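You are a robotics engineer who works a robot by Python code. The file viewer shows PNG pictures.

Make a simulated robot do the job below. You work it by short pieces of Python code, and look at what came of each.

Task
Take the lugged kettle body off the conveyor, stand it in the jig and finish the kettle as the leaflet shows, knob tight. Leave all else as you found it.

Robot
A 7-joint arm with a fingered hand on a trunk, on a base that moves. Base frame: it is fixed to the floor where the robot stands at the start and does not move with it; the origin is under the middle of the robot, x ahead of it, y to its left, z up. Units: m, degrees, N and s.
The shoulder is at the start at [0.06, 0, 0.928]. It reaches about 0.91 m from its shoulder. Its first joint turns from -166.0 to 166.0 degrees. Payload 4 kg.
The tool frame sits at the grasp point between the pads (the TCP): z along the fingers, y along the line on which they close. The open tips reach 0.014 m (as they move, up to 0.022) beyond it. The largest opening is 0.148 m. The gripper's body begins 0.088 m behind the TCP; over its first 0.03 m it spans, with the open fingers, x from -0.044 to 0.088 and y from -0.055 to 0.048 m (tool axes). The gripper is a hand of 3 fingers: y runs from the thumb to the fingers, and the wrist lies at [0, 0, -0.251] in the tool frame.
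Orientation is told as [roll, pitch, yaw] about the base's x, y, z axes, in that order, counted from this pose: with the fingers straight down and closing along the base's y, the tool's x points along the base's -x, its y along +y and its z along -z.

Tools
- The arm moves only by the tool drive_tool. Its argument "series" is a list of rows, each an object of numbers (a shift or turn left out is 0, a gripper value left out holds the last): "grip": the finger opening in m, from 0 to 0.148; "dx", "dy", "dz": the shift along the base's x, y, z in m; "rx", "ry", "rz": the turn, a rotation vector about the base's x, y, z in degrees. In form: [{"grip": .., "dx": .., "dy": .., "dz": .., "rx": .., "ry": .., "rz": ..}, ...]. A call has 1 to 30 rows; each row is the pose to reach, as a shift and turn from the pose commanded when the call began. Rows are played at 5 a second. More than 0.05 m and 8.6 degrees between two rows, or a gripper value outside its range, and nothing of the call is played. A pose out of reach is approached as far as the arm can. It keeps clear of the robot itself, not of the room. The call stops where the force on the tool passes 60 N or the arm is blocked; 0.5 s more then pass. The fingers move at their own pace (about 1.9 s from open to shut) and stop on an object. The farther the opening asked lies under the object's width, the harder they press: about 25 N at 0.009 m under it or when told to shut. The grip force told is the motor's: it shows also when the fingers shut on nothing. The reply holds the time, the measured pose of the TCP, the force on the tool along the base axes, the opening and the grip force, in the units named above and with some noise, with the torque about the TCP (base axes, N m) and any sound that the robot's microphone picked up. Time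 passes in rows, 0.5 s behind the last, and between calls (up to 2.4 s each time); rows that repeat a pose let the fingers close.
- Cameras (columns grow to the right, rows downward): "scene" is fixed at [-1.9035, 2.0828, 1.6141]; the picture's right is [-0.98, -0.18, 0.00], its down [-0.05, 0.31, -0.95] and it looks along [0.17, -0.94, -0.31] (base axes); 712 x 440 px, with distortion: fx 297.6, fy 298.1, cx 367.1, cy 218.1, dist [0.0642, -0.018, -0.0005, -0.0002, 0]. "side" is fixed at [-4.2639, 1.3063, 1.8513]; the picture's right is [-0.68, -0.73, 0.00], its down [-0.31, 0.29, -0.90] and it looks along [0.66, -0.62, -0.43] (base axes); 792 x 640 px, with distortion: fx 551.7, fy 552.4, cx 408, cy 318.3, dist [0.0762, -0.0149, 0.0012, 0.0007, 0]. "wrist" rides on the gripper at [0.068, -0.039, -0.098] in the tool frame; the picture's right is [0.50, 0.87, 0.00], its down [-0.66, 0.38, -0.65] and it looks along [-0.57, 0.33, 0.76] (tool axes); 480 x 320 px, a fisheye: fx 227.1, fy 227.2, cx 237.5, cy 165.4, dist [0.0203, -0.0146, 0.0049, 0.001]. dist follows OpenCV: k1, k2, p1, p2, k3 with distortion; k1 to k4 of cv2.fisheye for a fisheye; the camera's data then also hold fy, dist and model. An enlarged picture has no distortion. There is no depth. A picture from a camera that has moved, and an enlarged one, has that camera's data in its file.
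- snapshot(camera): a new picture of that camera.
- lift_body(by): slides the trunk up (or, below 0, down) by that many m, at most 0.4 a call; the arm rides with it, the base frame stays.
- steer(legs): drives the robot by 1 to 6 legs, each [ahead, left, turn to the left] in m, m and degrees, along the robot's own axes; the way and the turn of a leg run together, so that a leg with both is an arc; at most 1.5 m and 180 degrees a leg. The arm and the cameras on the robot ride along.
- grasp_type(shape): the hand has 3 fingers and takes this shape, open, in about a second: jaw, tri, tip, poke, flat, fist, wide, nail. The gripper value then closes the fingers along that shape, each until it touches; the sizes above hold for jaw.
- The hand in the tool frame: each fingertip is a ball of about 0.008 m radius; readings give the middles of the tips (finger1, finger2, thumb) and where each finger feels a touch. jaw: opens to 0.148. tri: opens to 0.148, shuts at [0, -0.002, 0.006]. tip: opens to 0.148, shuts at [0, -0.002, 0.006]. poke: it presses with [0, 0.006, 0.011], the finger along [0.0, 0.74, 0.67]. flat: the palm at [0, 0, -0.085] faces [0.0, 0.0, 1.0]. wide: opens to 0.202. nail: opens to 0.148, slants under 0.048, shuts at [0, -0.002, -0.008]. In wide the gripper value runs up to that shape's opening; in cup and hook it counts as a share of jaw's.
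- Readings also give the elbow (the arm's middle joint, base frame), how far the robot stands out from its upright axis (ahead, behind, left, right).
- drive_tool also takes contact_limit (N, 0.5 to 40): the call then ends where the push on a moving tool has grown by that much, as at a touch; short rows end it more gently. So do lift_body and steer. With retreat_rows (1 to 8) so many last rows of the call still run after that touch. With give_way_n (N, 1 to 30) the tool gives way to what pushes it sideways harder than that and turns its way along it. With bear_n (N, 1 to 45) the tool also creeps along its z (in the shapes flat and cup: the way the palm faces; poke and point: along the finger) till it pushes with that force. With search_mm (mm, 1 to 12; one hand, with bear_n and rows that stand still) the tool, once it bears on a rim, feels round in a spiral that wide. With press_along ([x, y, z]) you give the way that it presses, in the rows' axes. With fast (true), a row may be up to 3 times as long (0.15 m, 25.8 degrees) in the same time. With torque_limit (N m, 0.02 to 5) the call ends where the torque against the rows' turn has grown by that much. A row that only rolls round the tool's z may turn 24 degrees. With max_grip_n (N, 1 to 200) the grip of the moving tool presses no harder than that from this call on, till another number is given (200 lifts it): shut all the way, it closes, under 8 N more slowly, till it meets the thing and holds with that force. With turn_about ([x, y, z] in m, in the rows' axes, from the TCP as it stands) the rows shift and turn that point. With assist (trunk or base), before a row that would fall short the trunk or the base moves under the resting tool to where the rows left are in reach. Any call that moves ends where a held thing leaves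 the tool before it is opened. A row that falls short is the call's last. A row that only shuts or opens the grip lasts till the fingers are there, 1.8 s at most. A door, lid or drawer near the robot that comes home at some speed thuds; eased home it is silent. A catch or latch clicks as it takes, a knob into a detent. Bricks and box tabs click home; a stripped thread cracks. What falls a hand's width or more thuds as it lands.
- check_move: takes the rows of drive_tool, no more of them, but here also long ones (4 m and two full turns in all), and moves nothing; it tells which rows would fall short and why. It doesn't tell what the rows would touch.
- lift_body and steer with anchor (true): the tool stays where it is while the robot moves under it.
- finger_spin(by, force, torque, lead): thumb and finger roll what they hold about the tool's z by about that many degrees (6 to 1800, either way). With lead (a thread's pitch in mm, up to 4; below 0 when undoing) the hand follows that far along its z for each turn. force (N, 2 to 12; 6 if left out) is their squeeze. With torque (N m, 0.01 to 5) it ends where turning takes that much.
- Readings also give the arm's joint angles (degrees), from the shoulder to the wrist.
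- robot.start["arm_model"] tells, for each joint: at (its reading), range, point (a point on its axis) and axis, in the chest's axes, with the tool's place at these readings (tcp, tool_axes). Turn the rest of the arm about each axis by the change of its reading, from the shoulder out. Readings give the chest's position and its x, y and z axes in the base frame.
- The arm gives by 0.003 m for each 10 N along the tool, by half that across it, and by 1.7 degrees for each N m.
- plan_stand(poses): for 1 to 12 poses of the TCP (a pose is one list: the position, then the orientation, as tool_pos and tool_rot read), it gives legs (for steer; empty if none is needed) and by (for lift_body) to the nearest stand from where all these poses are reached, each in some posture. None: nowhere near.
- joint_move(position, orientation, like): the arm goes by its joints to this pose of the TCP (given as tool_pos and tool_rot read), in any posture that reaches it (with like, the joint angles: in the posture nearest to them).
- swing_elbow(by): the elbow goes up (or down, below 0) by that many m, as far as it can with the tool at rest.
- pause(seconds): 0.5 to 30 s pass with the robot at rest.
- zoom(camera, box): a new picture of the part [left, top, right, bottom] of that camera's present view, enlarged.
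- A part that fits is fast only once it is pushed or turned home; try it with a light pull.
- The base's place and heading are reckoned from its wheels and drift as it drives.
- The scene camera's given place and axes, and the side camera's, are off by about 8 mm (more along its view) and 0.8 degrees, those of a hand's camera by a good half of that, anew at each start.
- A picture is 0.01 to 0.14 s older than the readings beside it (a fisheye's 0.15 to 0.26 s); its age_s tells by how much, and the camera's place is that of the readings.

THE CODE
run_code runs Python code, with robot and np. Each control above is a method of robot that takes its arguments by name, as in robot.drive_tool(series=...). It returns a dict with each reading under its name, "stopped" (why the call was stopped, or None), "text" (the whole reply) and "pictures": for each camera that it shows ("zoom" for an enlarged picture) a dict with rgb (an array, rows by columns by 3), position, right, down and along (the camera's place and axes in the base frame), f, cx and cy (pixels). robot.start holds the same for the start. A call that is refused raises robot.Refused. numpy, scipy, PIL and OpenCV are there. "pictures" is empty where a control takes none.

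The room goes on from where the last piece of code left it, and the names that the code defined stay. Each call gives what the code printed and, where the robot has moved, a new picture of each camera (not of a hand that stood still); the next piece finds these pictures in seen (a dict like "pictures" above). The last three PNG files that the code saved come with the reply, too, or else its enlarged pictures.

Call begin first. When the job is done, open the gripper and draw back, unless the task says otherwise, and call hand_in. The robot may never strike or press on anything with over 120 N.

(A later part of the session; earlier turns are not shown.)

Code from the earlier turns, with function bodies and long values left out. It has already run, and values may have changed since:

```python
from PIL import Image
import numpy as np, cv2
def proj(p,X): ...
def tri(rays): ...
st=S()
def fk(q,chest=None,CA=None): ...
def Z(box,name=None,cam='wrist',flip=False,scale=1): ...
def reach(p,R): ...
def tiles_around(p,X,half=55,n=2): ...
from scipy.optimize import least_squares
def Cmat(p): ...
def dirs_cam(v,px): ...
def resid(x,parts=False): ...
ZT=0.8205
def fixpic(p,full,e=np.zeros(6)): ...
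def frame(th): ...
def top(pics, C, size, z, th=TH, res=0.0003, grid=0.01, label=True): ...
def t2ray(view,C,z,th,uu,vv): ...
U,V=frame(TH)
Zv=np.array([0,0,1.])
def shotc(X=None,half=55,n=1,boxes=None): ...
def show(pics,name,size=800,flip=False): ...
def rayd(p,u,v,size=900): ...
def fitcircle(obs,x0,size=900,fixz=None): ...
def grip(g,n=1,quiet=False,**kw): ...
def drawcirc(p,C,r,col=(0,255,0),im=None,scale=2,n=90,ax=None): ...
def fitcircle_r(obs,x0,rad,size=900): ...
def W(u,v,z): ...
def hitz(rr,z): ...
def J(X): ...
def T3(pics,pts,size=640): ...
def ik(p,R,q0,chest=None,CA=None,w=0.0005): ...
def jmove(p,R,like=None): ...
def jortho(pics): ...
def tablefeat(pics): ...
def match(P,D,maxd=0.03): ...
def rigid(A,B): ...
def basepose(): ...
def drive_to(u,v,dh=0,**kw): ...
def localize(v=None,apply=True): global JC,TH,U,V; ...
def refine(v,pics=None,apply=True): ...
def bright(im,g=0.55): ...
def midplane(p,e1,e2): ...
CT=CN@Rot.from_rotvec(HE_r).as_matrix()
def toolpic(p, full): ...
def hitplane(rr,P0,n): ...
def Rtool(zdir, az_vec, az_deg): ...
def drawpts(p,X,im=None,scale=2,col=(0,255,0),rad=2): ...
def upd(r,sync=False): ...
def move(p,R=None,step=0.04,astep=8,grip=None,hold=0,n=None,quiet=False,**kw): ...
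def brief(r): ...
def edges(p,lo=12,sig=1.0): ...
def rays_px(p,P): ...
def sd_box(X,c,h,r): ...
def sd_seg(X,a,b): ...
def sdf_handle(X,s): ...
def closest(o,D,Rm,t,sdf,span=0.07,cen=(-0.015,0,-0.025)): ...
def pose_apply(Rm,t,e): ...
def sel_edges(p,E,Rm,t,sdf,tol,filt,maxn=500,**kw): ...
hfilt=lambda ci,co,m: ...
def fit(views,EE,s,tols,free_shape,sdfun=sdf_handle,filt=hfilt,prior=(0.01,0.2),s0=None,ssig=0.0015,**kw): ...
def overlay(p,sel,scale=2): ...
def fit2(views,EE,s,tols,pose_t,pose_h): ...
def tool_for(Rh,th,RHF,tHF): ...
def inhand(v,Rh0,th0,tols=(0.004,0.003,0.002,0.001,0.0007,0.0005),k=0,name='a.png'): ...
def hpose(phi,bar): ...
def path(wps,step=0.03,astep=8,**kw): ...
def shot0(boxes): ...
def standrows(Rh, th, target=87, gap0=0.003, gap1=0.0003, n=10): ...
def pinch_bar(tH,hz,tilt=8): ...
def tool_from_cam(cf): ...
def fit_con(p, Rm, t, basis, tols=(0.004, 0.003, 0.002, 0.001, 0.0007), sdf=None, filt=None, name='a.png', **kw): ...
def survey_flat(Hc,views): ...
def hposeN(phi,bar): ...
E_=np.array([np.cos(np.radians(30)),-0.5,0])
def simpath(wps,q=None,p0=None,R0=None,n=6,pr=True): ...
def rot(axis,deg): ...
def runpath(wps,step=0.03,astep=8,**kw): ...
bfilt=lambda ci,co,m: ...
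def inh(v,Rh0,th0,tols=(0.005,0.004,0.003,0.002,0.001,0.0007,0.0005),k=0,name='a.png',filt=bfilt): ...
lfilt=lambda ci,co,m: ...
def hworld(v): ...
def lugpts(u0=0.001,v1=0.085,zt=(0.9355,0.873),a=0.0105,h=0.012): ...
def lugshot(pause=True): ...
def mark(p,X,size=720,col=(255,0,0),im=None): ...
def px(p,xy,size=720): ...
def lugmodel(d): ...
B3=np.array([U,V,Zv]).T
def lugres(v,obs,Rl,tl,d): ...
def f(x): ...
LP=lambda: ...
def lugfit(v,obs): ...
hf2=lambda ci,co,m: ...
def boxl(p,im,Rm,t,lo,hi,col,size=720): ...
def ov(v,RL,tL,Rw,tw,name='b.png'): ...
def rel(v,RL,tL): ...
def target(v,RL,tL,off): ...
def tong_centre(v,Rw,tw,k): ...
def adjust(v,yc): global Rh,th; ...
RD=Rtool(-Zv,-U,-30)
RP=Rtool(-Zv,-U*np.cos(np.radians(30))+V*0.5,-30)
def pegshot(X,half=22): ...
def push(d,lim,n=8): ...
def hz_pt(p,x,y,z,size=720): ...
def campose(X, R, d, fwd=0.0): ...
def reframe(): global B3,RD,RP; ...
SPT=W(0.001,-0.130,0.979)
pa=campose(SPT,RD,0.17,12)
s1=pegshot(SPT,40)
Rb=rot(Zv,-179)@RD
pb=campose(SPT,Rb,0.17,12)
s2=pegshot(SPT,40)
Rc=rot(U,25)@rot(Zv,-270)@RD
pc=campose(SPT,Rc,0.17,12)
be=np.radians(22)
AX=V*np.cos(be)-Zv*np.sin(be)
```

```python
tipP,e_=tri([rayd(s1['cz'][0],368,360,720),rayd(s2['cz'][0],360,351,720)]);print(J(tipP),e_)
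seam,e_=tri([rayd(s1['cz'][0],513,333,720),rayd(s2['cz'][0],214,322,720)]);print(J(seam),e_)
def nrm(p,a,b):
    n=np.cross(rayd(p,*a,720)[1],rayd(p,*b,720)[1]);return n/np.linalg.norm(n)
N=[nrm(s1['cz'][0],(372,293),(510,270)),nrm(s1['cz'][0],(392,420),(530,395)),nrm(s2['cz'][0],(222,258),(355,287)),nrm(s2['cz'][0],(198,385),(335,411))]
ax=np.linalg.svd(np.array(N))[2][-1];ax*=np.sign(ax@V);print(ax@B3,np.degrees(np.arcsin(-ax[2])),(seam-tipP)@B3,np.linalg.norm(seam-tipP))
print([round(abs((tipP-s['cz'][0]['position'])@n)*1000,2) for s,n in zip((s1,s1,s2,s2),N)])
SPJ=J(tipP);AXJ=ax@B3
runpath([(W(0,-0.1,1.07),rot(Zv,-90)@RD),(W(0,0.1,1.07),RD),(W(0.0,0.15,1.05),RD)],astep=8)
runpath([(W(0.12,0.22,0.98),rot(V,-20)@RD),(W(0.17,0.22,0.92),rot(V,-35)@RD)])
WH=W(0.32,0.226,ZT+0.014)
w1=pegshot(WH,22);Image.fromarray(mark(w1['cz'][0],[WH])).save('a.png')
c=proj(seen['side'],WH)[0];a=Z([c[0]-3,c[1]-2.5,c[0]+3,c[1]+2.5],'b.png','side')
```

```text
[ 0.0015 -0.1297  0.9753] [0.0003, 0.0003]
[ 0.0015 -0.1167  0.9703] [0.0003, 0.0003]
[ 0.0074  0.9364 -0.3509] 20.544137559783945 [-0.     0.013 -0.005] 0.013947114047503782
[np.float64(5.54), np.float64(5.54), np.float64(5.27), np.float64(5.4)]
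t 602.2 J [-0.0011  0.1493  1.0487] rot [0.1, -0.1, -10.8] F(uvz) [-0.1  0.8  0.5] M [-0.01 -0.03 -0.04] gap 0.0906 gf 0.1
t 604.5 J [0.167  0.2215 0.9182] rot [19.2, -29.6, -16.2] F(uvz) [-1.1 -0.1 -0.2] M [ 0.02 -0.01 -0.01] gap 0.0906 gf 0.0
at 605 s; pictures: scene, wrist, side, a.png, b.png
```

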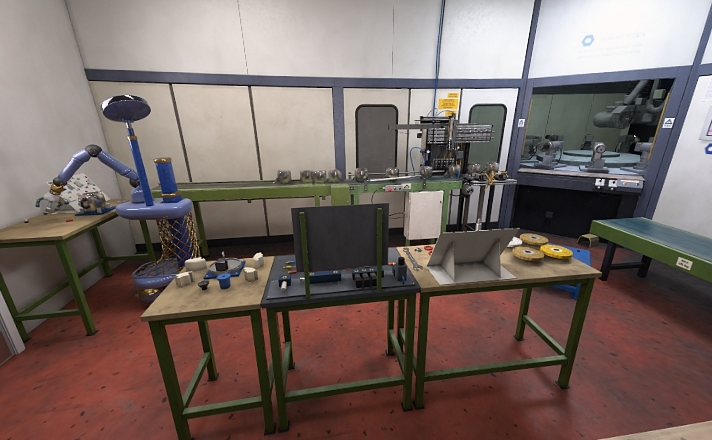

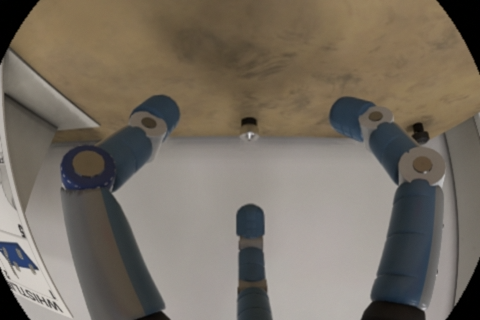

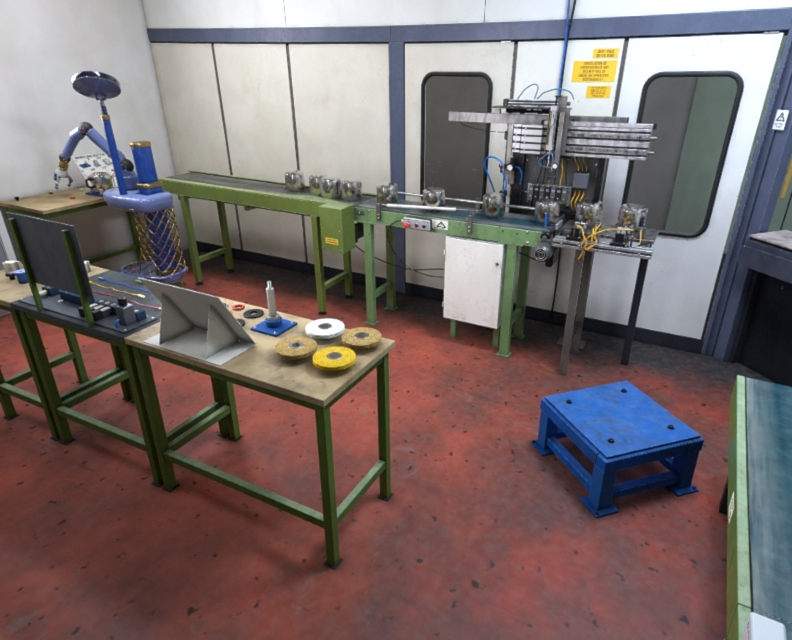

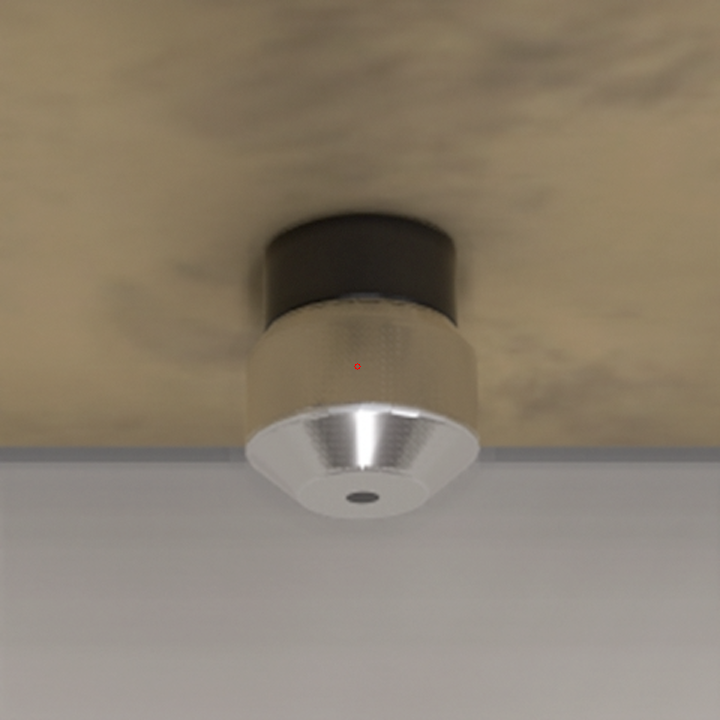

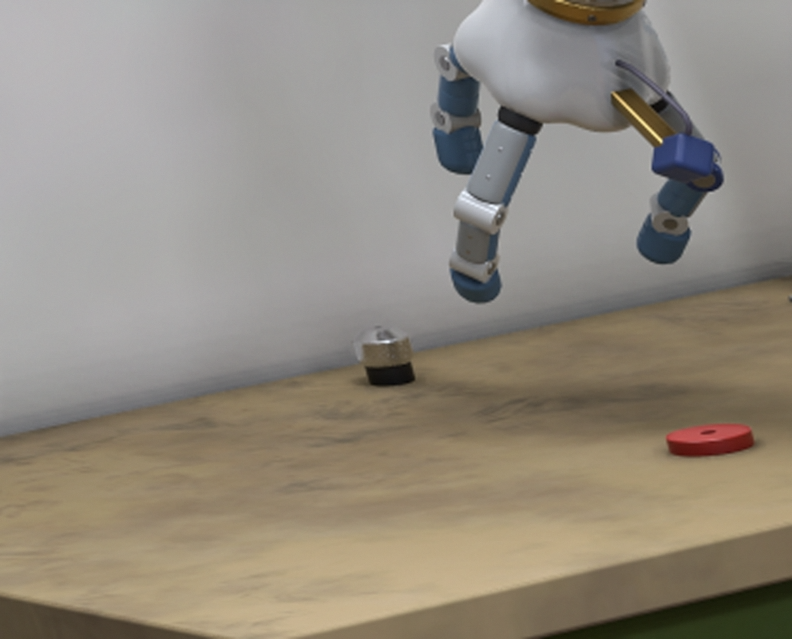

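```python
p=w1['cz'][0]
nb=hz_pt(p,360,211,ZT);o=p['position'];dh=(nb-o);dh[2]=0;dh/=np.linalg.norm(dh)
dist=np.linalg.norm(WH-o);sc=dist/(p['f']*1.5)
rcol=(456-264)/2*sc*1.01;rhead=(480-245)/2*sc*0.99;c=nb+dh*rcol;print('collar r',rcol,'head r',rhead,J(c))
for (x,y),rr in (((360,298),rcol),((360,306),rhead),((362,405),rhead),((363,497),0)):
    o,d=rayd(p,x,y,720);s=(np.linalg.norm((c-o)[:2])-rr)/np.hypot(*d[:2]);print(round((o+d*s)[2]-ZT,4),end=' ')
print(J(hz_pt(p,200,447,ZT)))
WHJ=J(c)
move(W(0.05,0.15,1.03),RD)
drive_to(-0.424,0.225)
move(W(0.06,0.30,0.98),RD)
localize();reframe();print(basepose(),st.last['chest position'])
```

```text
collar r 0.010530416584070489 head r 0.01263356754478135 [0.3222 0.2267 0.8205]
0.0099 0.0118 0.0227 0.0281 [0.3794 0.2085 0.8205]
t 606.5 J [0.0478 0.1508 1.03  ] rot [0.1, -0.3, -11.0] F(uvz) [-0.1  1.  -0.8] M [-0.01 -0.01  0.  ] gap 0.0907 gf 0.2
t 608.4 J [0.0597 0.3438 1.0313] rot [0.1, 0.0, -10.7] F(uvz) [ 0.1  0.2 -0.6] M [-0.02  0.02  0.01] gap 0.0907 gf 0.1
base (array([-0.4327,  0.2232]), np.float64(0.05329298691628992))
t 609.4 J [0.0576 0.2991 0.9772] rot [0.1, 0.1, -10.8] F(uvz) [-0.6 -0.8 -0.4] M [0.02 0.   0.03] gap 0.0907 gf 0.0
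loc 1398 [0.2448 0.3052] [-0.6109 -3.9281] -0.099 0.9994
(array([-0.4335,  0.2199]), np.float64(-0.04605860262124395)) [0.3029, 0.0464, 1.0754]
at 610 s; pictures: scene, wrist, side, 1116_zoom.png, 1117_zoom.png, 1118_zoom.png
```

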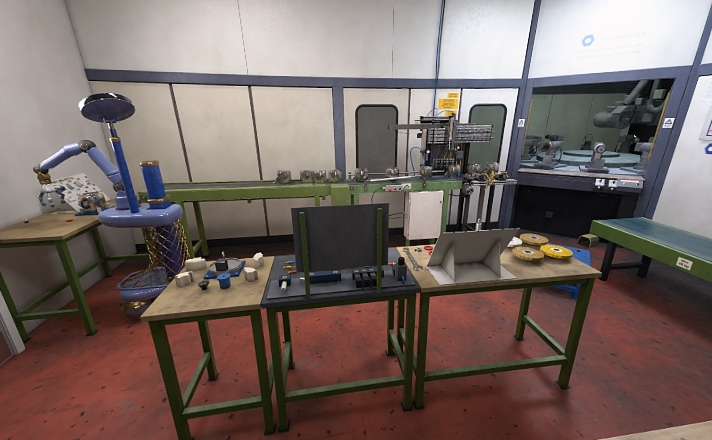

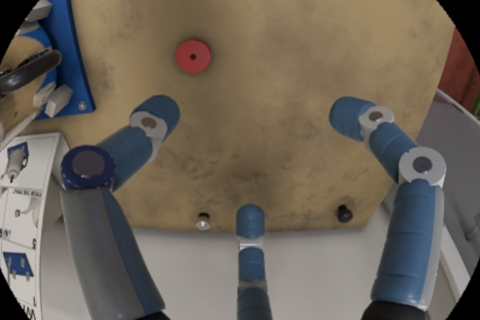

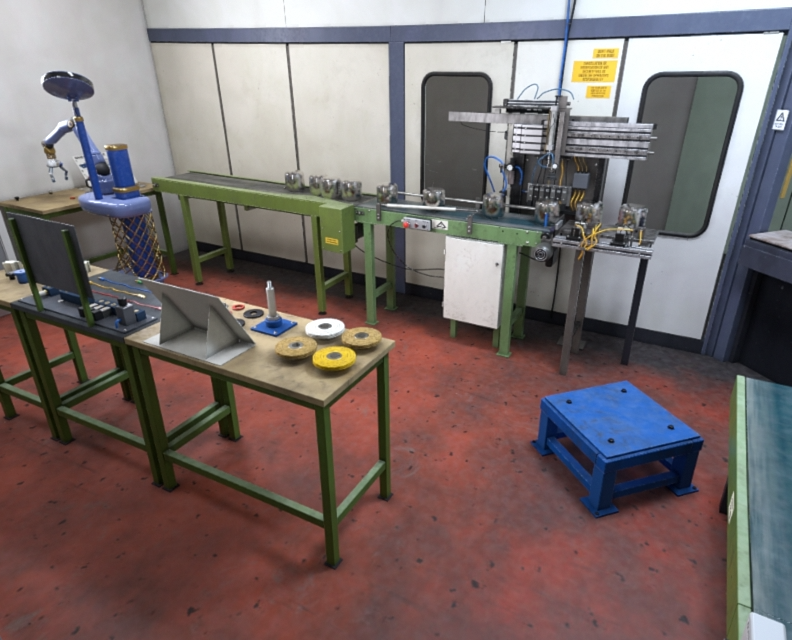

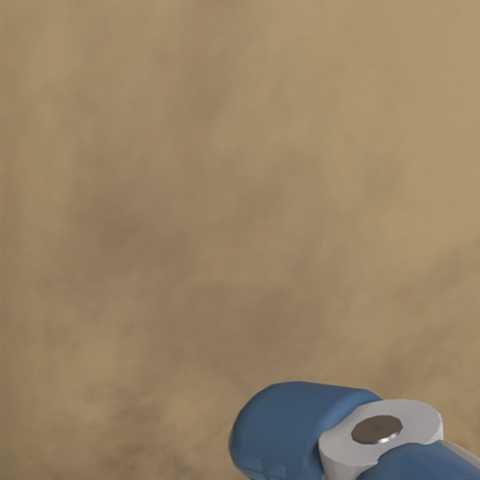

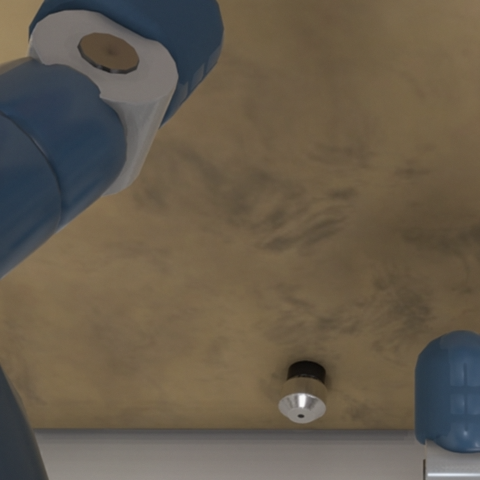

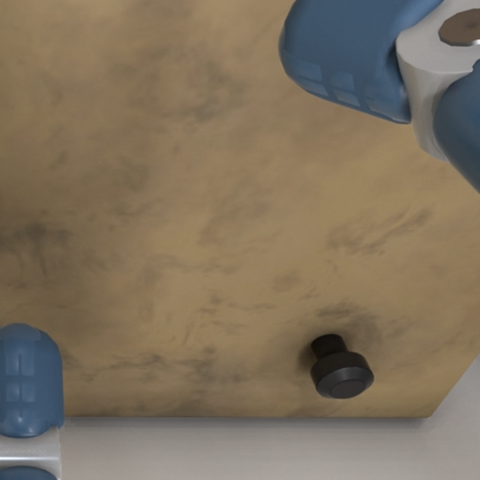

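```python
WH=W(WHJ[0],WHJ[1],ZT+0.0172)
def Rpick(tau,s=1): return rot(V,-tau)@rot(Zv,s*60)@RD
print(np.round(fk(st.last['joint angles'])[2][1]-np.array(st.last['chest position']),3),st.last['stands out'])
for du in (0,0.015):
  for tau in (4,6,8,10,12):
    R=Rpick(tau);p=WH+0.0085*R[:,2]-du*U
    print(du,tau,reach(p,R)[1][:100],'|',reach(p+0.03*Zv,R)[0])
```

```text
[0.057 0.02  0.   ] [0.566, 0.33, 0.356, 0.306]
0 4 would fall short: row 8 (row 8: the arm is stretched; short by 0.013 m and 2.0 degrees; no clear pos | False
0 6 every row is in reach | True
0 8 every row is in reach | True
0 10 every row is in reach | True
0 12 every row is in reach | True
0.015 4 every row is in reach | True
0.015 6 every row is in reach | True
0.015 8 every row is in reach | True
0.015 10 every row is in reach | True
0.015 12 every row is in reach | True
at 610 s; pictures: scene, wrist, side
```

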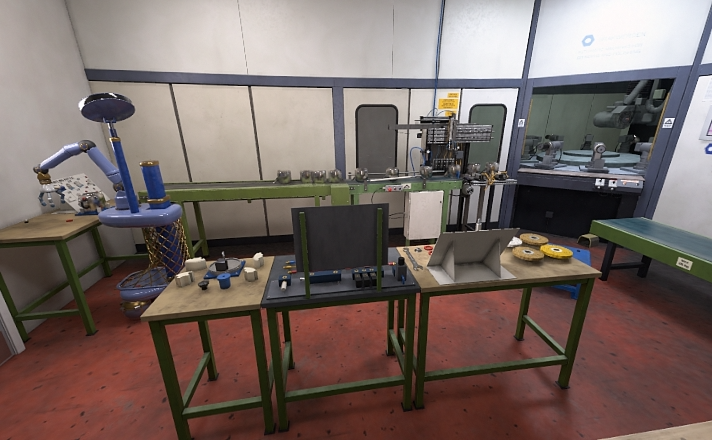

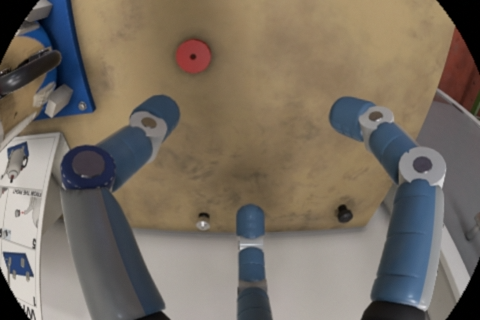

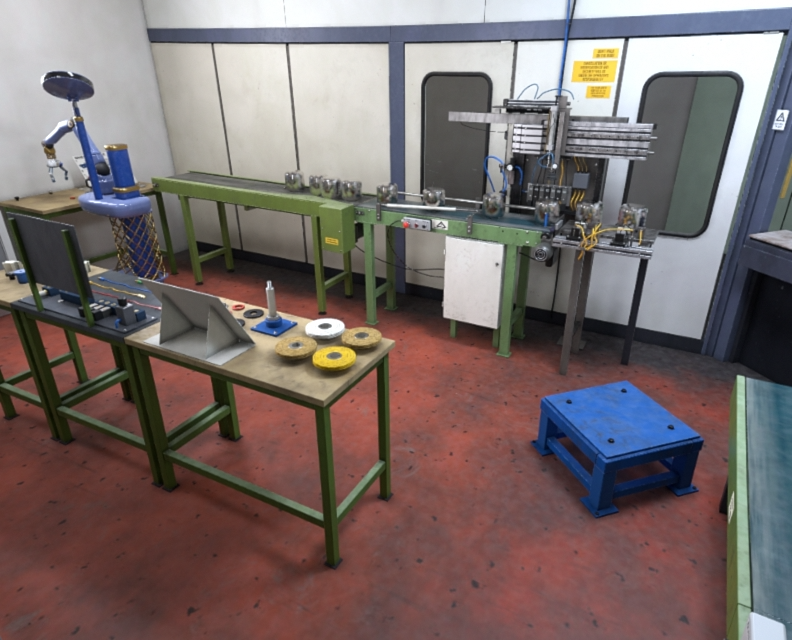

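```python
Rw_=Rpick(7.5);pw=WH+0.0085*Rw_[:,2]
grip(0.042,quiet=True)
runpath([(W(0.18,0.24,0.94),Rw_),(pw-0.045*Rw_[:,2],Rw_)],step=0.02,contact_limit=6)
v=pegshot(WH,24);print(st.last['joint angles'])
WT=WH+(0.0281-0.0172)*Zv
Image.fromarray(mark(v['cz'][0],[WT])).save('a.png')
c=proj(seen['side'],WH)[0];a=Z([c[0]-20,c[1]-30,c[0]+20,c[1]+5],'b.png','side')
```

```text
t 623.9 J [0.317  0.228  0.8729] rot [-3.6, -6.6, 49.5] F(uvz) [-0.6 -0.8  0. ] M [ 0.01 -0.   -0.01] gap 0.0416 gf 0.0
[5.1, 70.8, 19.4, 32.6, -19.3, 70.7, -114.3]
at 624 s; pictures: scene, wrist, side, a.png, b.png
```

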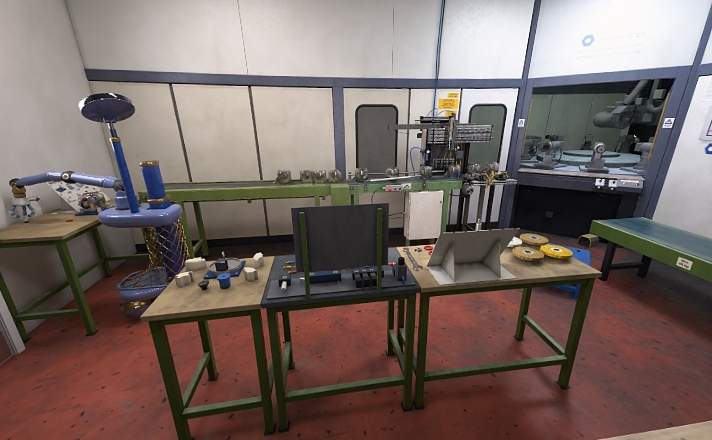

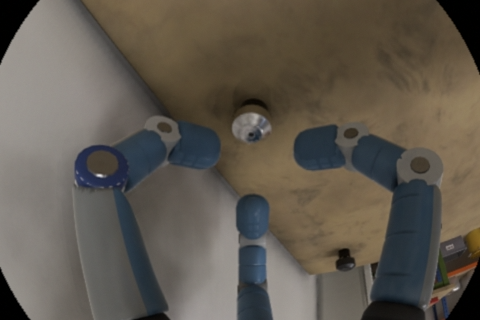

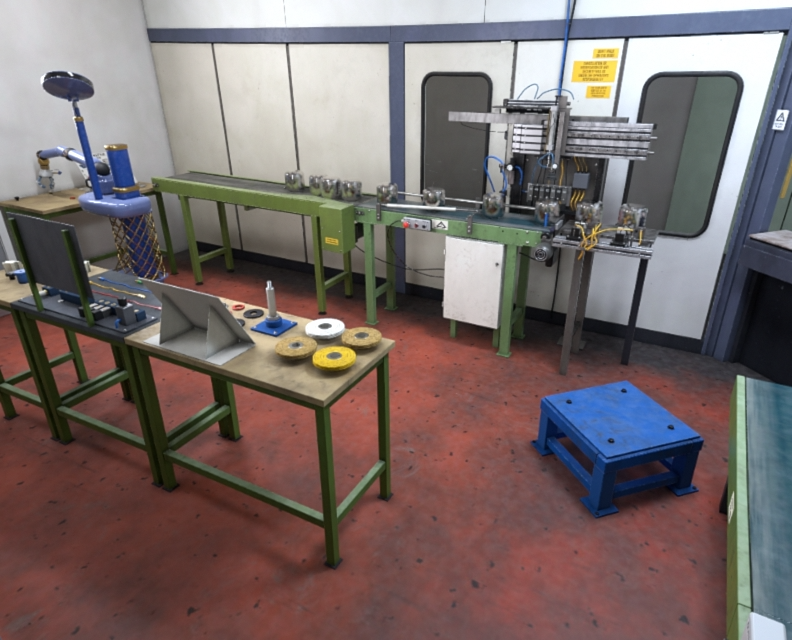

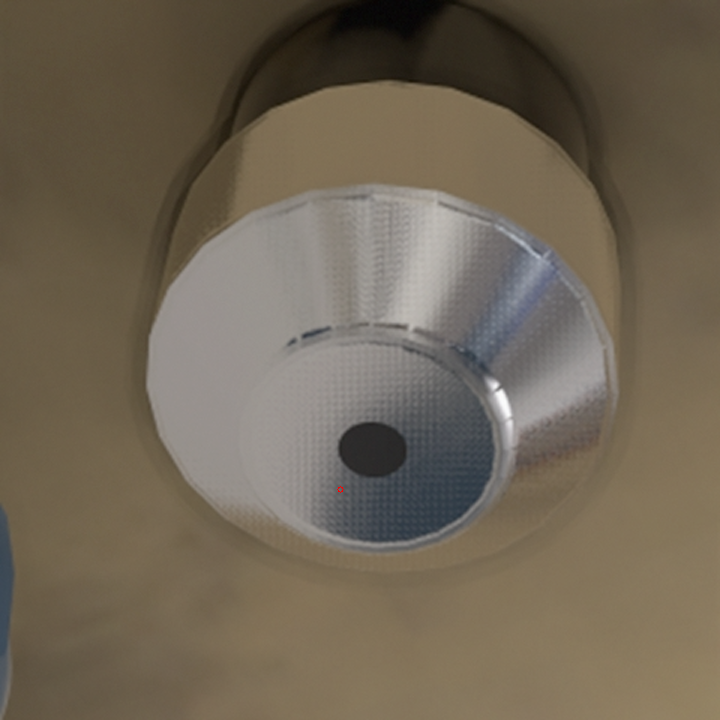

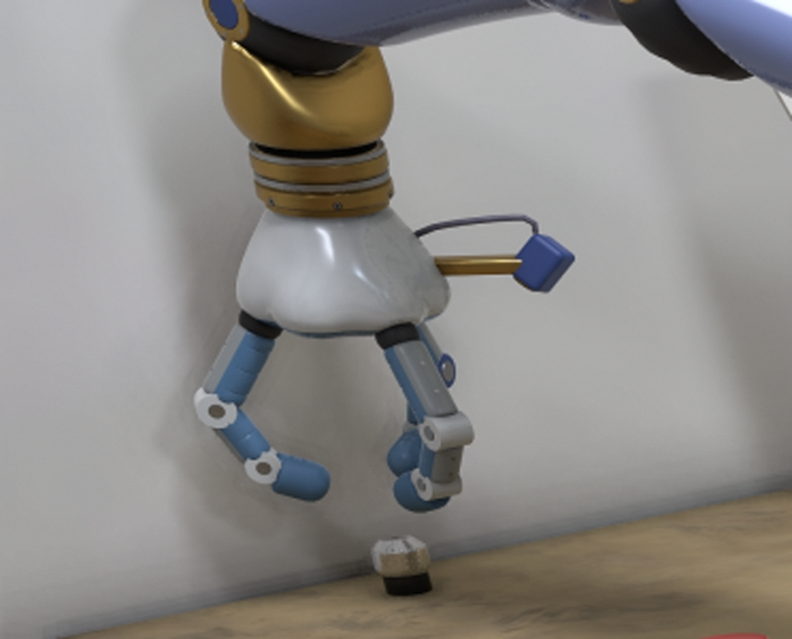

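```python
c=hz_pt(v['cz'][0],372,449,ZT+0.0275);print(J(c))
WH=c.copy();WH[2]=ZT+0.0168
pw=WH+0.0082*Rw_[:,2]
move(pw,Rw_,step=0.008,contact_limit=3)
v=shotc(boxes=[[205,130,305,230]]);print(st.last['fingertips']);brief(st.last)
pt,Rt=tool_from_cam(v['cf']);tc=np.mean(st.last['fingertips'],axis=0)
c=pt+Rt@tc;print(J(c));c2=c.copy();c2[2]=ZT+0.0275
Image.fromarray(mark(v['cz'][0],[c2],size=900,col=(0,255,0))).save('a.png')
c=proj(seen['side'],WH)[0];a=Z([c[0]-8,c[1]-10,c[0]+8,c[1]+3],'b.png','side')
```

```text
[0.3197 0.2254 0.848 ]
t 626.6 J [0.3212 0.2254 0.8281] rot [-3.8, -6.6, 49.5] F(uvz) [-0.4  0.4 -0.6] M [-0.03  0.   -0.05] gap 0.0416 gf 0.1
[[0.0253, 0.0148, -0.008], [-0.0255, 0.0145, -0.0082], [-0.0002, -0.0288, -0.008]]
t 627.1 J [0.3211 0.2253 0.8282] rot [-3.8, -6.6, 49.5] F(uvz) [-0.2 -0.2 -0.1] M [ 0.   -0.05  0.  ] gap 0.0416 gf 0.1
[0.3203 0.2256 0.8353]
at 627 s; pictures: scene, wrist, side, a.png, b.png
```

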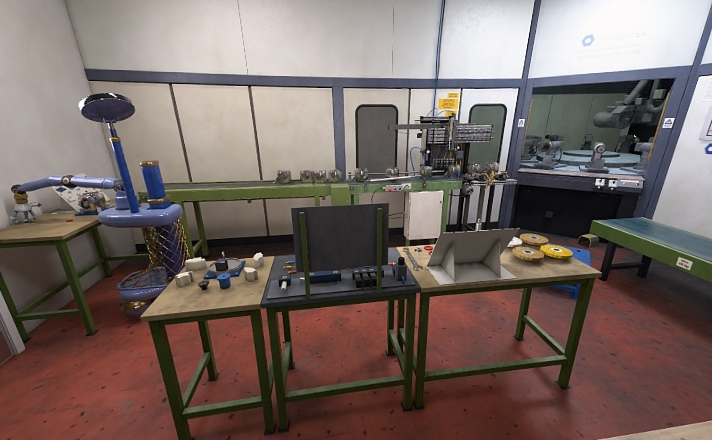

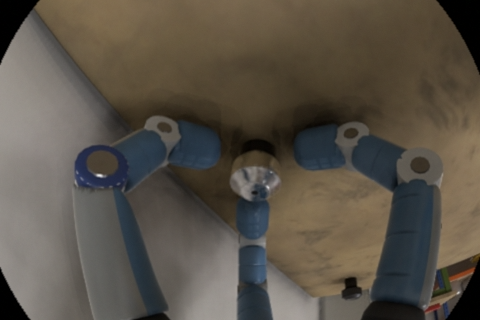

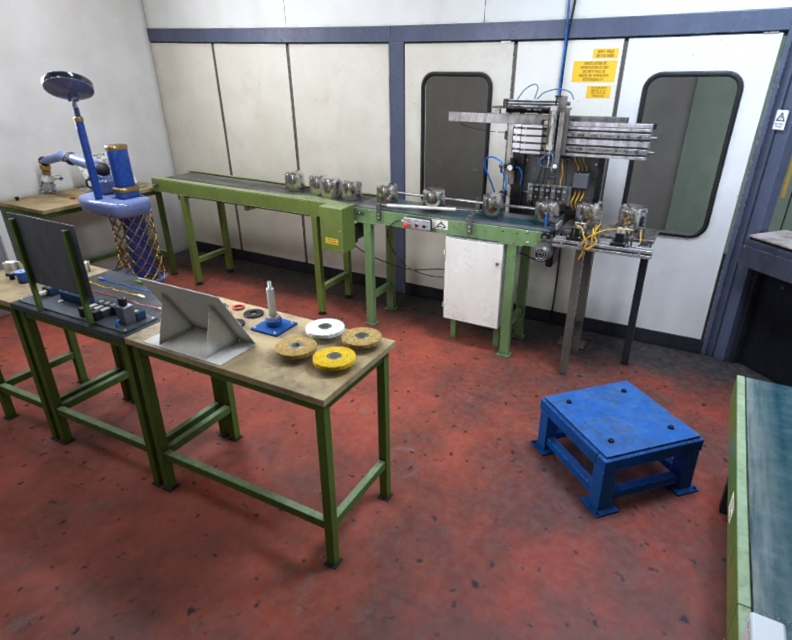

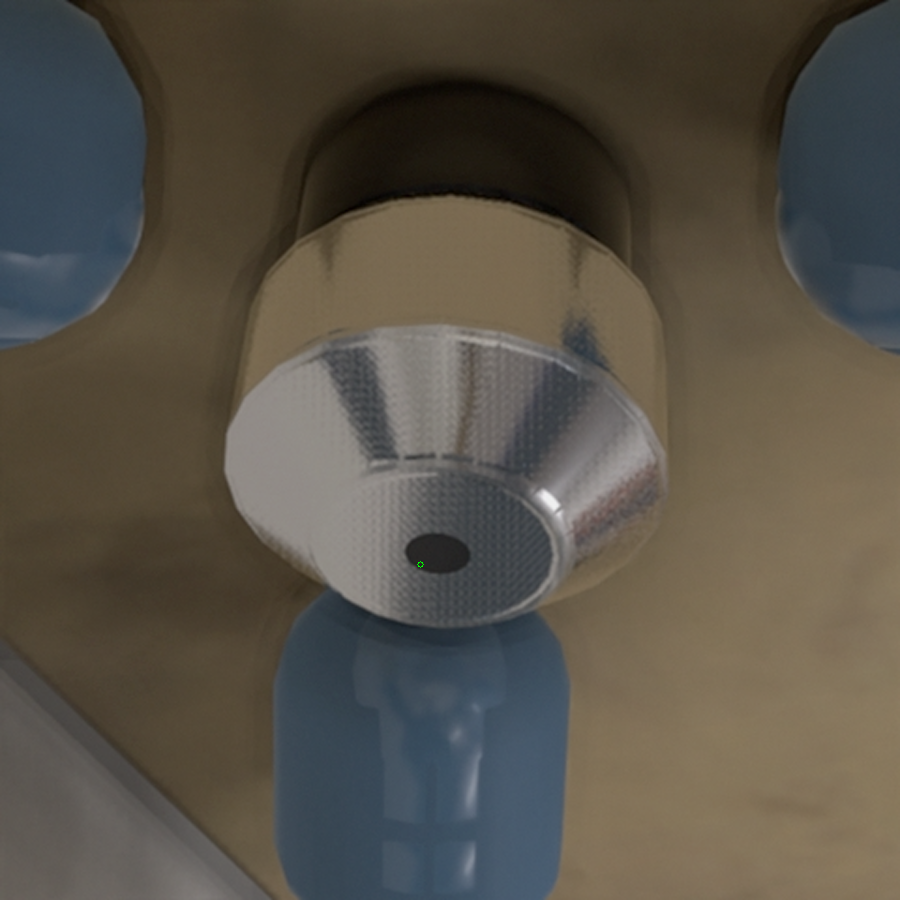

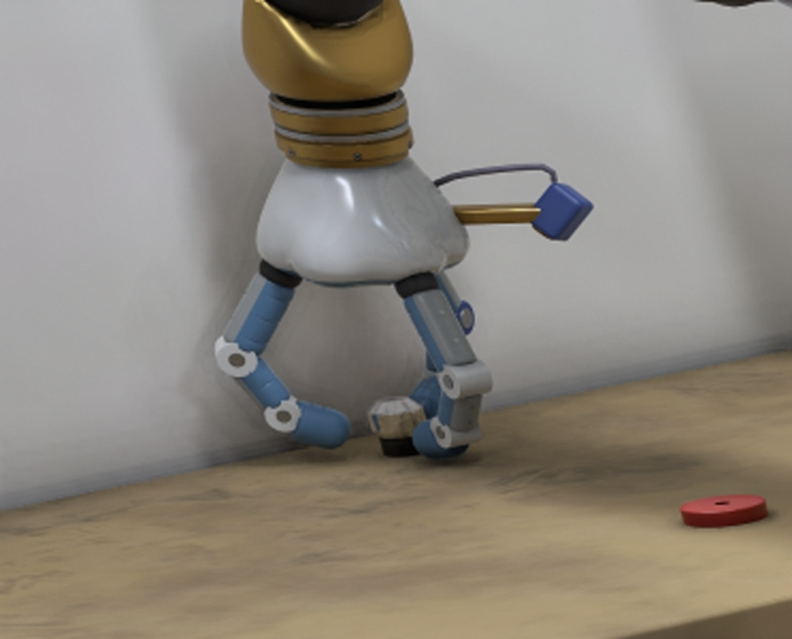

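```python
r=grip(0.0,n=3,max_grip_n=5)
r=upd(robot.pause(seconds=1.0));brief(r);print(r['fingertips'])
r=grip(0.0,n=3,max_grip_n=10)
r=upd(robot.pause(seconds=1.5));brief(r);print(r['fingertips'])
move(st.p+0.02*Zv-0.01*U,st.R,step=0.006)
va=shotc(boxes=[[205,130,305,230]]);print(st.last['fingertips'])
upd(robot.pause(seconds=3))
v=shotc(boxes=[[205,130,305,230]]);print(st.last['fingertips']);brief(st.last)
Image.fromarray(np.hstack([mark(q['cz'][0],[WH]) for q in (va,v)])).save('a.png')
c=proj(seen['side'],WH)[0];a=Z([c[0]-8,c[1]-10,c[0]+8,c[1]+3],'b.png','side')
```

```text
t 628.9 J [0.3211 0.2253 0.8282] rot [-3.8, -6.6, 49.5] F(uvz) [0.3 0.  0. ] M [-0.03 -0.01  0.01] gap 0.0223 gf 5.2 ('touch', [[0.011, 0.0048, -0.0079], [-0.009, 0.0052, -0.0094], [0.0008, -0.0135, -0.0092]])
[[0.0166, 0.0092, -0.0086], [-0.0143, 0.0081, -0.0086], [-0.0004, -0.0207, -0.0079]] [('touch', [[0.011, 0.0048, -0.0079], [-0.009, 0.0052, -0.0094], [0.0008, -0.0135, -0.0092]])]
t 629.9 J [0.3211 0.2253 0.8282] rot [-3.8, -6.6, 49.5] F(uvz) [-0.2 -0.1  0.1] M [-0.02 -0.    0.01] gap 0.0223 gf 4.9 ('touch', [[0.0114, 0.0045, -0.0087], [-0.0093, 0.0057, -0.0085], [0.0012, -0.0145, -0.0086]])
[[0.0166, 0.0092, -0.0086], [-0.0143, 0.0081, -0.0086], [-0.0004, -0.0207, -0.0079]]
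t 630.7 J [0.3211 0.2253 0.8282] rot [-3.8, -6.6, 49.5] F(uvz) [-0.1  0.1  0.1] M [-0.   -0.01  0.  ] gap 0.0211 gf 9.8 ('touch', [[0.0108, 0.0045, -0.0087], [-0.0107, 0.0047, -0.0094], [0.0009, -0.014, -0.0086]])
[[0.0166, 0.0092, -0.0086], [-0.0138, 0.0086, -0.008], [0.0004, -0.0186, -0.0087]] [('touch', [[0.0108, 0.0045, -0.0087], [-0.0107, 0.0047, -0.0094], [0.0009, -0.014, -0.0086]])]
t 632.2 J [0.3211 0.2253 0.8282] rot [-3.8, -6.6, 49.5] F(uvz) [ 0.   0.1 -0.2] M [-0.01  0.   -0.02] gap 0.021 gf 10.1 ('touch', [[0.0115, 0.0056, -0.0077], [-0.0098, 0.0049, -0.0094], [0.0009, -0.0141, -0.009]])
[[0.0166, 0.0092, -0.0086], [-0.0138, 0.0086, -0.008], [0.0004, -0.0186, -0.0087]]
t 633.4 J [0.3115 0.2244 0.8489] rot [-3.8, -6.6, 49.5] F(uvz) [-0.  -1.4 -0.7] M [-0.02 -0.02 -0.03] gap 0.021 gf 9.1 ('touch', [[0.0109, 0.0061, -0.0076], [-0.0101, 0.0052, -0.0094], [0.0008, -0.0139, -0.0099]])
[[0.0166, 0.0092, -0.0086], [-0.0138, 0.0086, -0.008], [0.0004, -0.0186, -0.0087]]
[[0.0166, 0.0092, -0.0086], [-0.0146, 0.0078, -0.0083], [0.0, -0.0203, -0.0085]]
t 637.4 J [0.3116 0.2245 0.8488] rot [-3.8, -6.6, 49.5] F(uvz) [ 0.2  0.2 -0.4] M [ 0.02 -0.01  0.01] gap 0.0211 gf 6.9 ('touch', [[0.0109, 0.0049, -0.0076], [-0.0097, 0.0055, -0.0081], [0.0011, -0.0135, -0.0089]])
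at 637 s; pictures: scene, wrist, side, a.png, b.png
```

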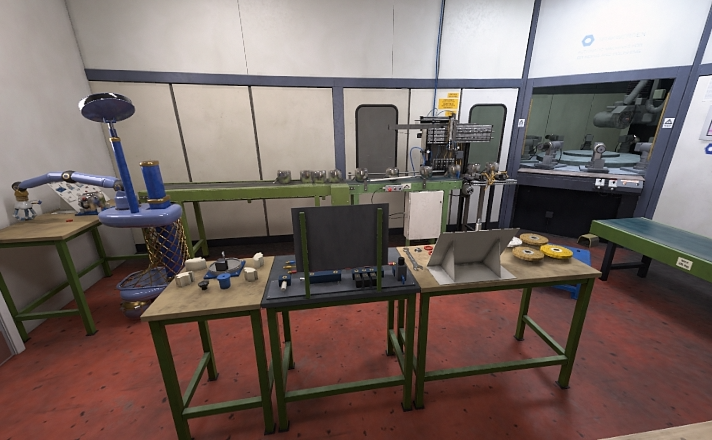

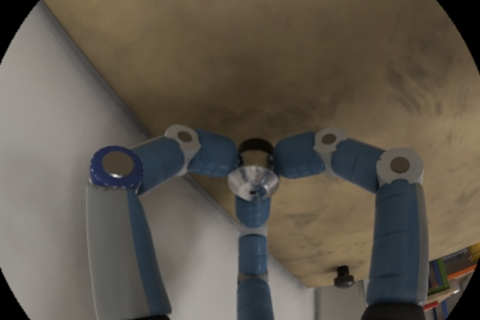

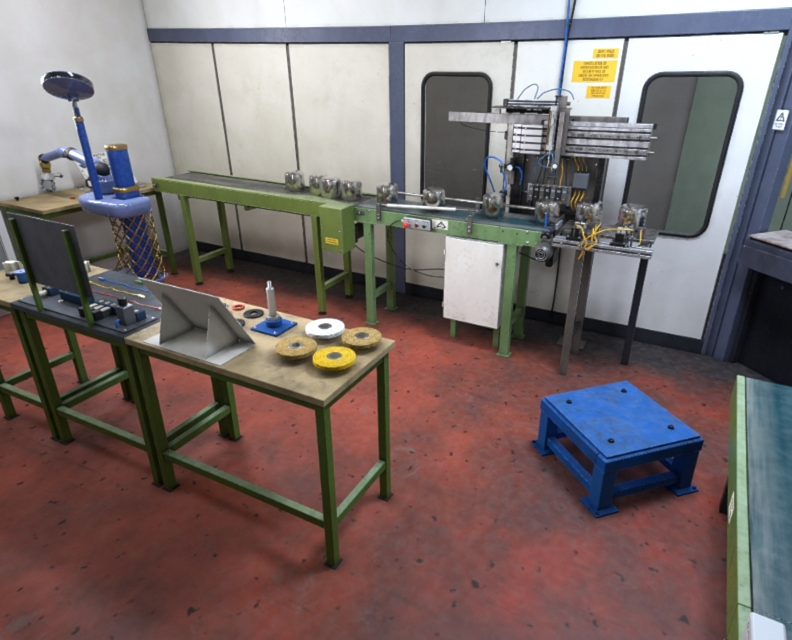

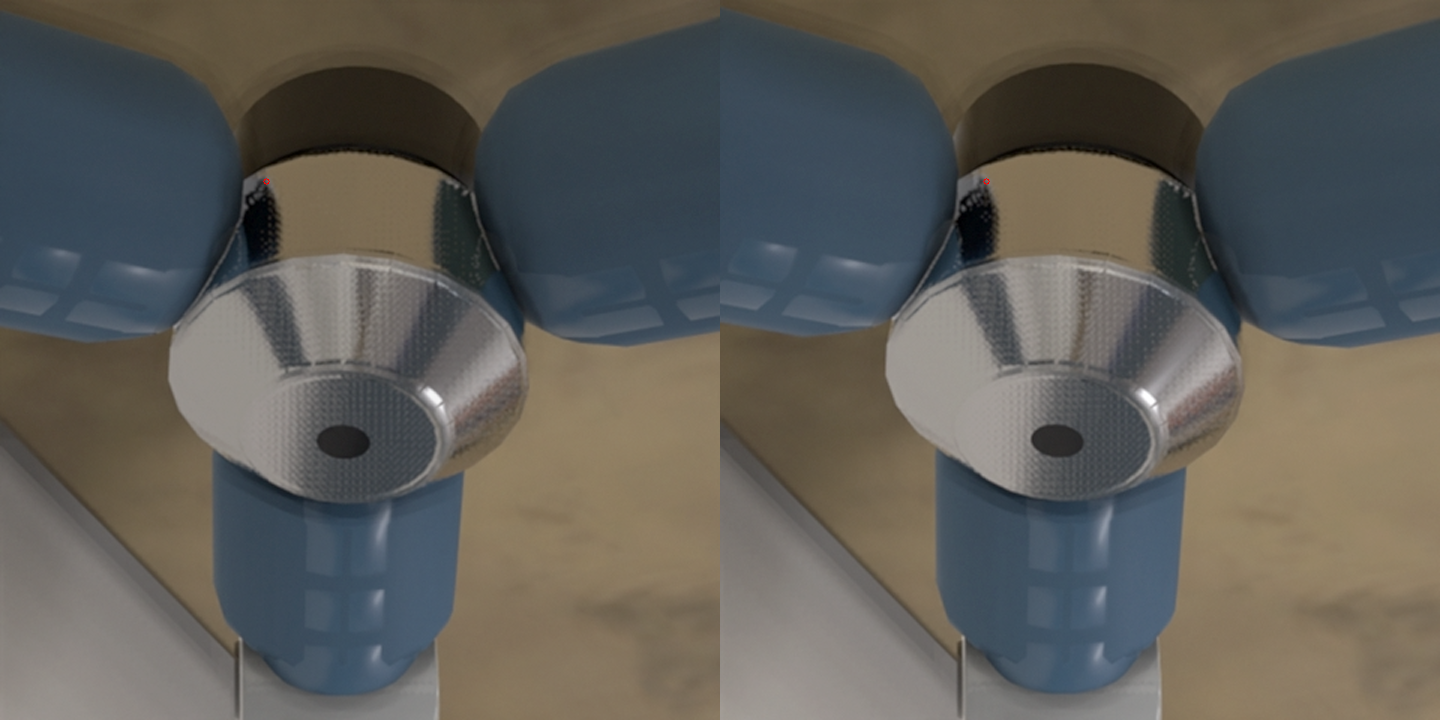

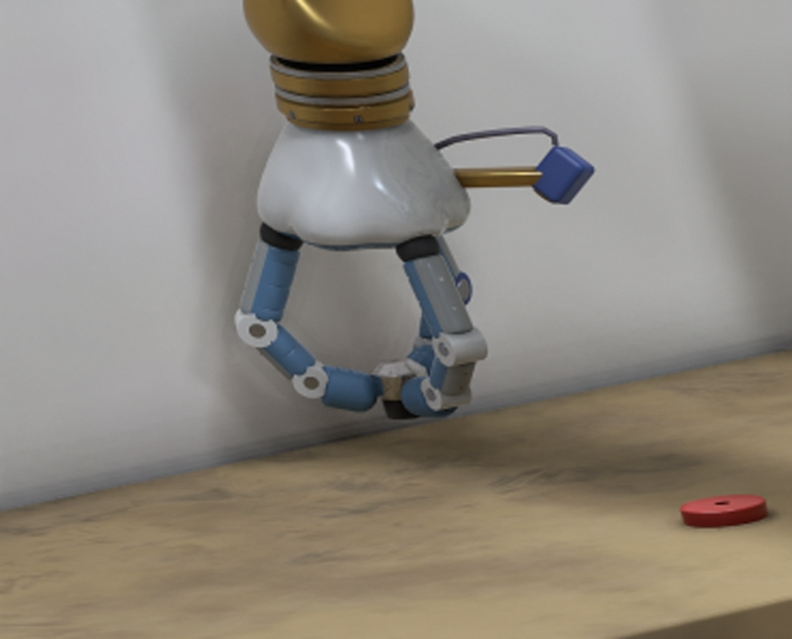

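```python
aT=Rw_.T@(-Zv)
def whistle_in_tool(v,xy,k=0,size=720,h=0.0203):
    pT=toolpic(v['z'][k],v['full']);o,d=rayd(pT,*xy,size);return o+d*(-h-o@aT)/(d@aT)
topT=whistle_in_tool(v,(337,441));mouthT=topT+0.028*aT;print(topT,mouthT,aT)
runpath([(W(0.22,0.23,0.90),Rw_),(W(0.06,0.30,1.05),RD)],step=0.025)
drive_to(-0.437,0.035)
runpath([(W(0.04,0.25,1.05),RD),(W(0.05,0.28,0.98),RD)])
localize();reframe();print(basepose())
v=shotc(boxes=[[205,130,305,230]]);brief(st.last);Image.fromarray(mark(v['cz'][0],[WH])).save('a.png')
```

```text
[-0.0011 -0.0009 -0.0203] [0.0021 0.001  0.0075] [0.113  0.0653 0.9914]
t 640.8 J [0.0601 0.2988 1.0505] rot [-0.1, -0.1, -10.9] F(uvz) [-0.4 -0.2 -0.4] M [ 0.04 -0.03  0.01] gap 0.0217 gf 9.8 ('touch', [[0.0115, 0.0049, -0.0089], [-0.0084, 0.0052, -0.0093], [0.0012, -0.0139, -0.0089]])
t 642.7 J [0.057  0.1144 1.0498] rot [-0.1, 0.1, -10.8] F(uvz) [-0.6 -0.1  0.1] M [ 0.01 -0.03  0.  ] gap 0.0218 gf 10.2 ('touch', [[0.0101, 0.0052, -0.0094], [-0.0099, 0.005, -0.0087], [0.0006, -0.0141, -0.0089]])
base (array([-0.4313,  0.0372]), np.float64(0.05394139737875392))
t 644.7 J [0.0506 0.2809 0.9792] rot [-0.2, 0.1, -10.8] F(uvz) [-0.2 -0.9  0. ] M [-0.01  0.01  0.  ] gap 0.0218 gf 10.0 ('touch', [[0.0109, 0.0053, -0.009], [-0.0095, 0.0047, -0.009], [0.001, -0.0141, -0.009]])
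loc 675 [0.2376 0.3276] [0.4023 0.0732] -0.05 0.9977
(array([-0.4312,  0.0383]), np.float64(0.004243839673801375))
t 645.7 J [0.0509 0.2814 0.9795] rot [-0.1, 0.1, -10.8] F(uvz) [-0.2 -0.3 -0. ] M [-0.02 -0.02  0.01] gap 0.0218 gf 9.8 ('touch', [[0.0114, 0.0049, -0.0096], [-0.0099, 0.0057, -0.0089], [0.0006, -0.0146, -0.009]])
at 646 s; pictures: scene, wrist, side, a.png
```

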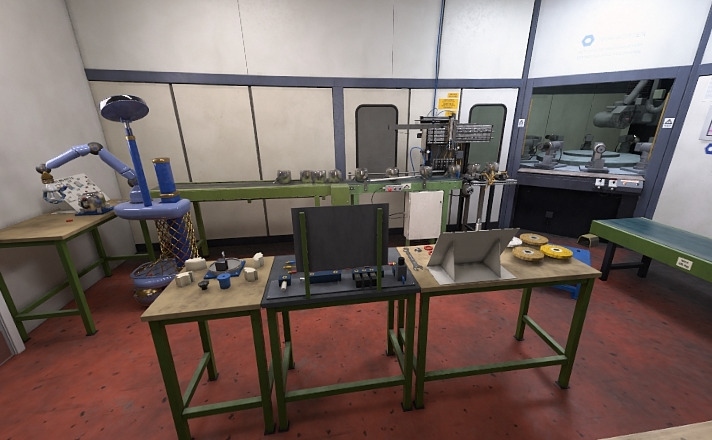

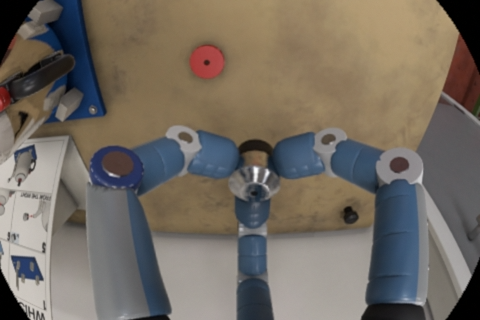

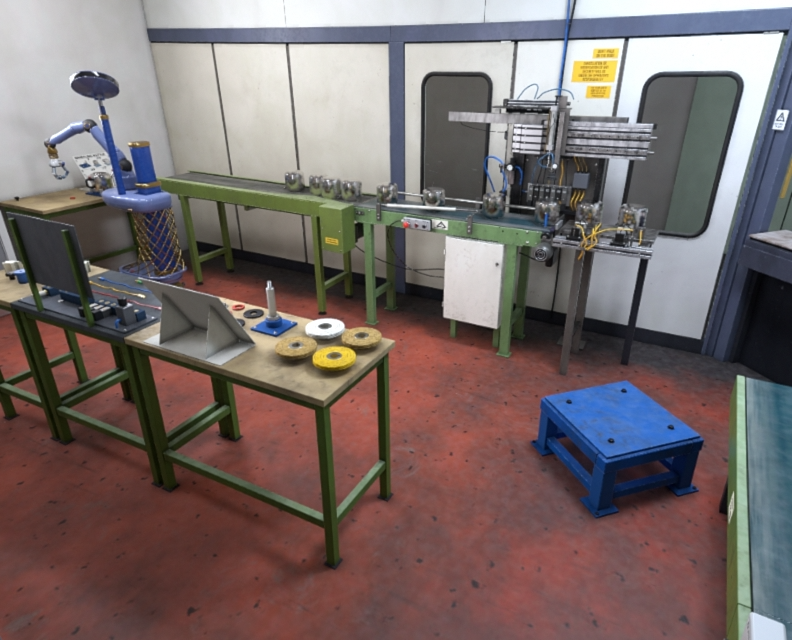

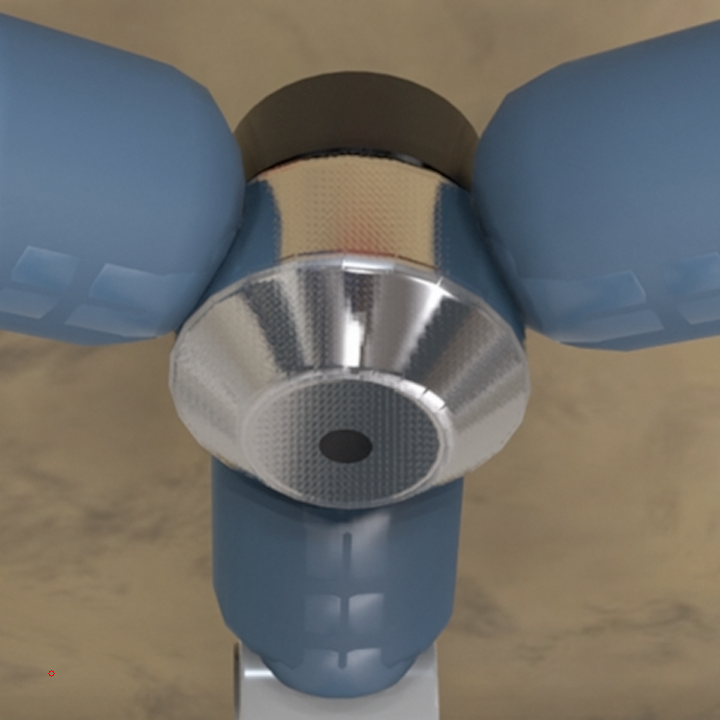

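```python
def circ_res(p,xy,C,a,r,size=720):
    o,d=rayd(p,*xy,size);X=o+d*((C-o)@a)/(d@a);return np.linalg.norm(X-C)-r
def fit_rev(p,centre,rings,C0,a0,size=720,sa=0.03,sd=0.001):
    b1=np.cross(a0,[1,0,0]);b1/=np.linalg.norm(b1);b2=np.cross(a0,b1)
    def ap(x): a=a0+x[3]*b1+x[4]*b2;return C0+x[:3],a/np.linalg.norm(a)
    def f(x):
        C,a=ap(x);out=[]
        for h,xy in centre:
            o,d=rayd(p,*xy,size);w=C+h*a-o;out+=list((w-d*(w@d))/0.00005)
        for h,r,pts in rings: out+=[circ_res(p,q,C+h*a,a,r,size)/0.00015 for q in pts]
        return np.r_[out,x[3:]/sa,(x[:3]@a0)/sd]
    s=least_squares(f,np.zeros(5),x_scale=0.001);C,a=ap(s.x)
    print('C',C,'a',a,'dang',round(np.degrees(np.arccos(min(1,a@a0))),2),'rms',round(np.std(s.fun),2));return C,a
pT=toolpic(v['z'][0],v['full'])
topT,aT2=fit_rev(pT,[(0,(346,446))],[(0.0053,0.0126,[(170,375),(200,310),(260,270),(345,255),(430,270),(495,315),(529,385),(510,445)]),(0.028,0.0105,[(240,125),(290,84),(357,71),(420,84),(470,125)])],topT,aT)
aT=(aT+aT2)/np.linalg.norm(aT+aT2);topT=whistle_in_tool(v,(346,446));mouthT=topT+0.028*aT;print(mouthT)
tipP=W(*SPJ);AX=B3@AXJ
def Rins(camdir):
    Rw=Rtool(AX,camdir,-30);Rt_=Rtool(aT,E_,-30);return Rw@Rt_.T
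def pins(R,gap): return tipP-gap*AX-R@mouthT
Ru=Rins(Zv);Rs_=Rins(-U)
wp=[(W(0,0.2,1.07),RD),(W(0,-0.17,1.07),RD),(pins(Rs_,0.045)+0.02*Zv,rot(U,-20)@Rs_),(pins(Rs_,0.025),Rs_)]
simpath(wp+[(pins(Ru,0.025),Ru)],n=10)
```

```text
C [-0.0002 -0.0008 -0.0215] a [0.0752 0.0485 0.996 ] dang 2.38 rms 0.96
[0.0014 0.0015 0.0075]
[ -9.  10.  17. 101.  -3.  69. -34.] 0.0 elbow [-0.2844  0.0636  1.4008] wrist [0.0001 0.1999 1.3207]
[ 24.  13.  -6.  97.   1.  70. -91.] 0.0 elbow [-0.2733 -0.0095  1.3947] wrist [-0.     -0.1701  1.3207]
[  46.   37.   -2.   82.   32.   94. -114.] 0.0 elbow [-0.213  -0.1295  1.3206] wrist [-0.014  -0.3531  1.1928]
[  51.   49.    2.   79.   39.  103. -116.] 0.0 elbow [-0.1962 -0.1767  1.2659] wrist [-0.0138 -0.3856  1.0955]
[ 42.  55.  -9.  70.  41. 115. -29.] 0.0 elbow [-0.1573 -0.1638  1.2379] wrist [ 0.0222 -0.3893  1.0865]
at 646 s; pictures: none, as the robot has not moved
```

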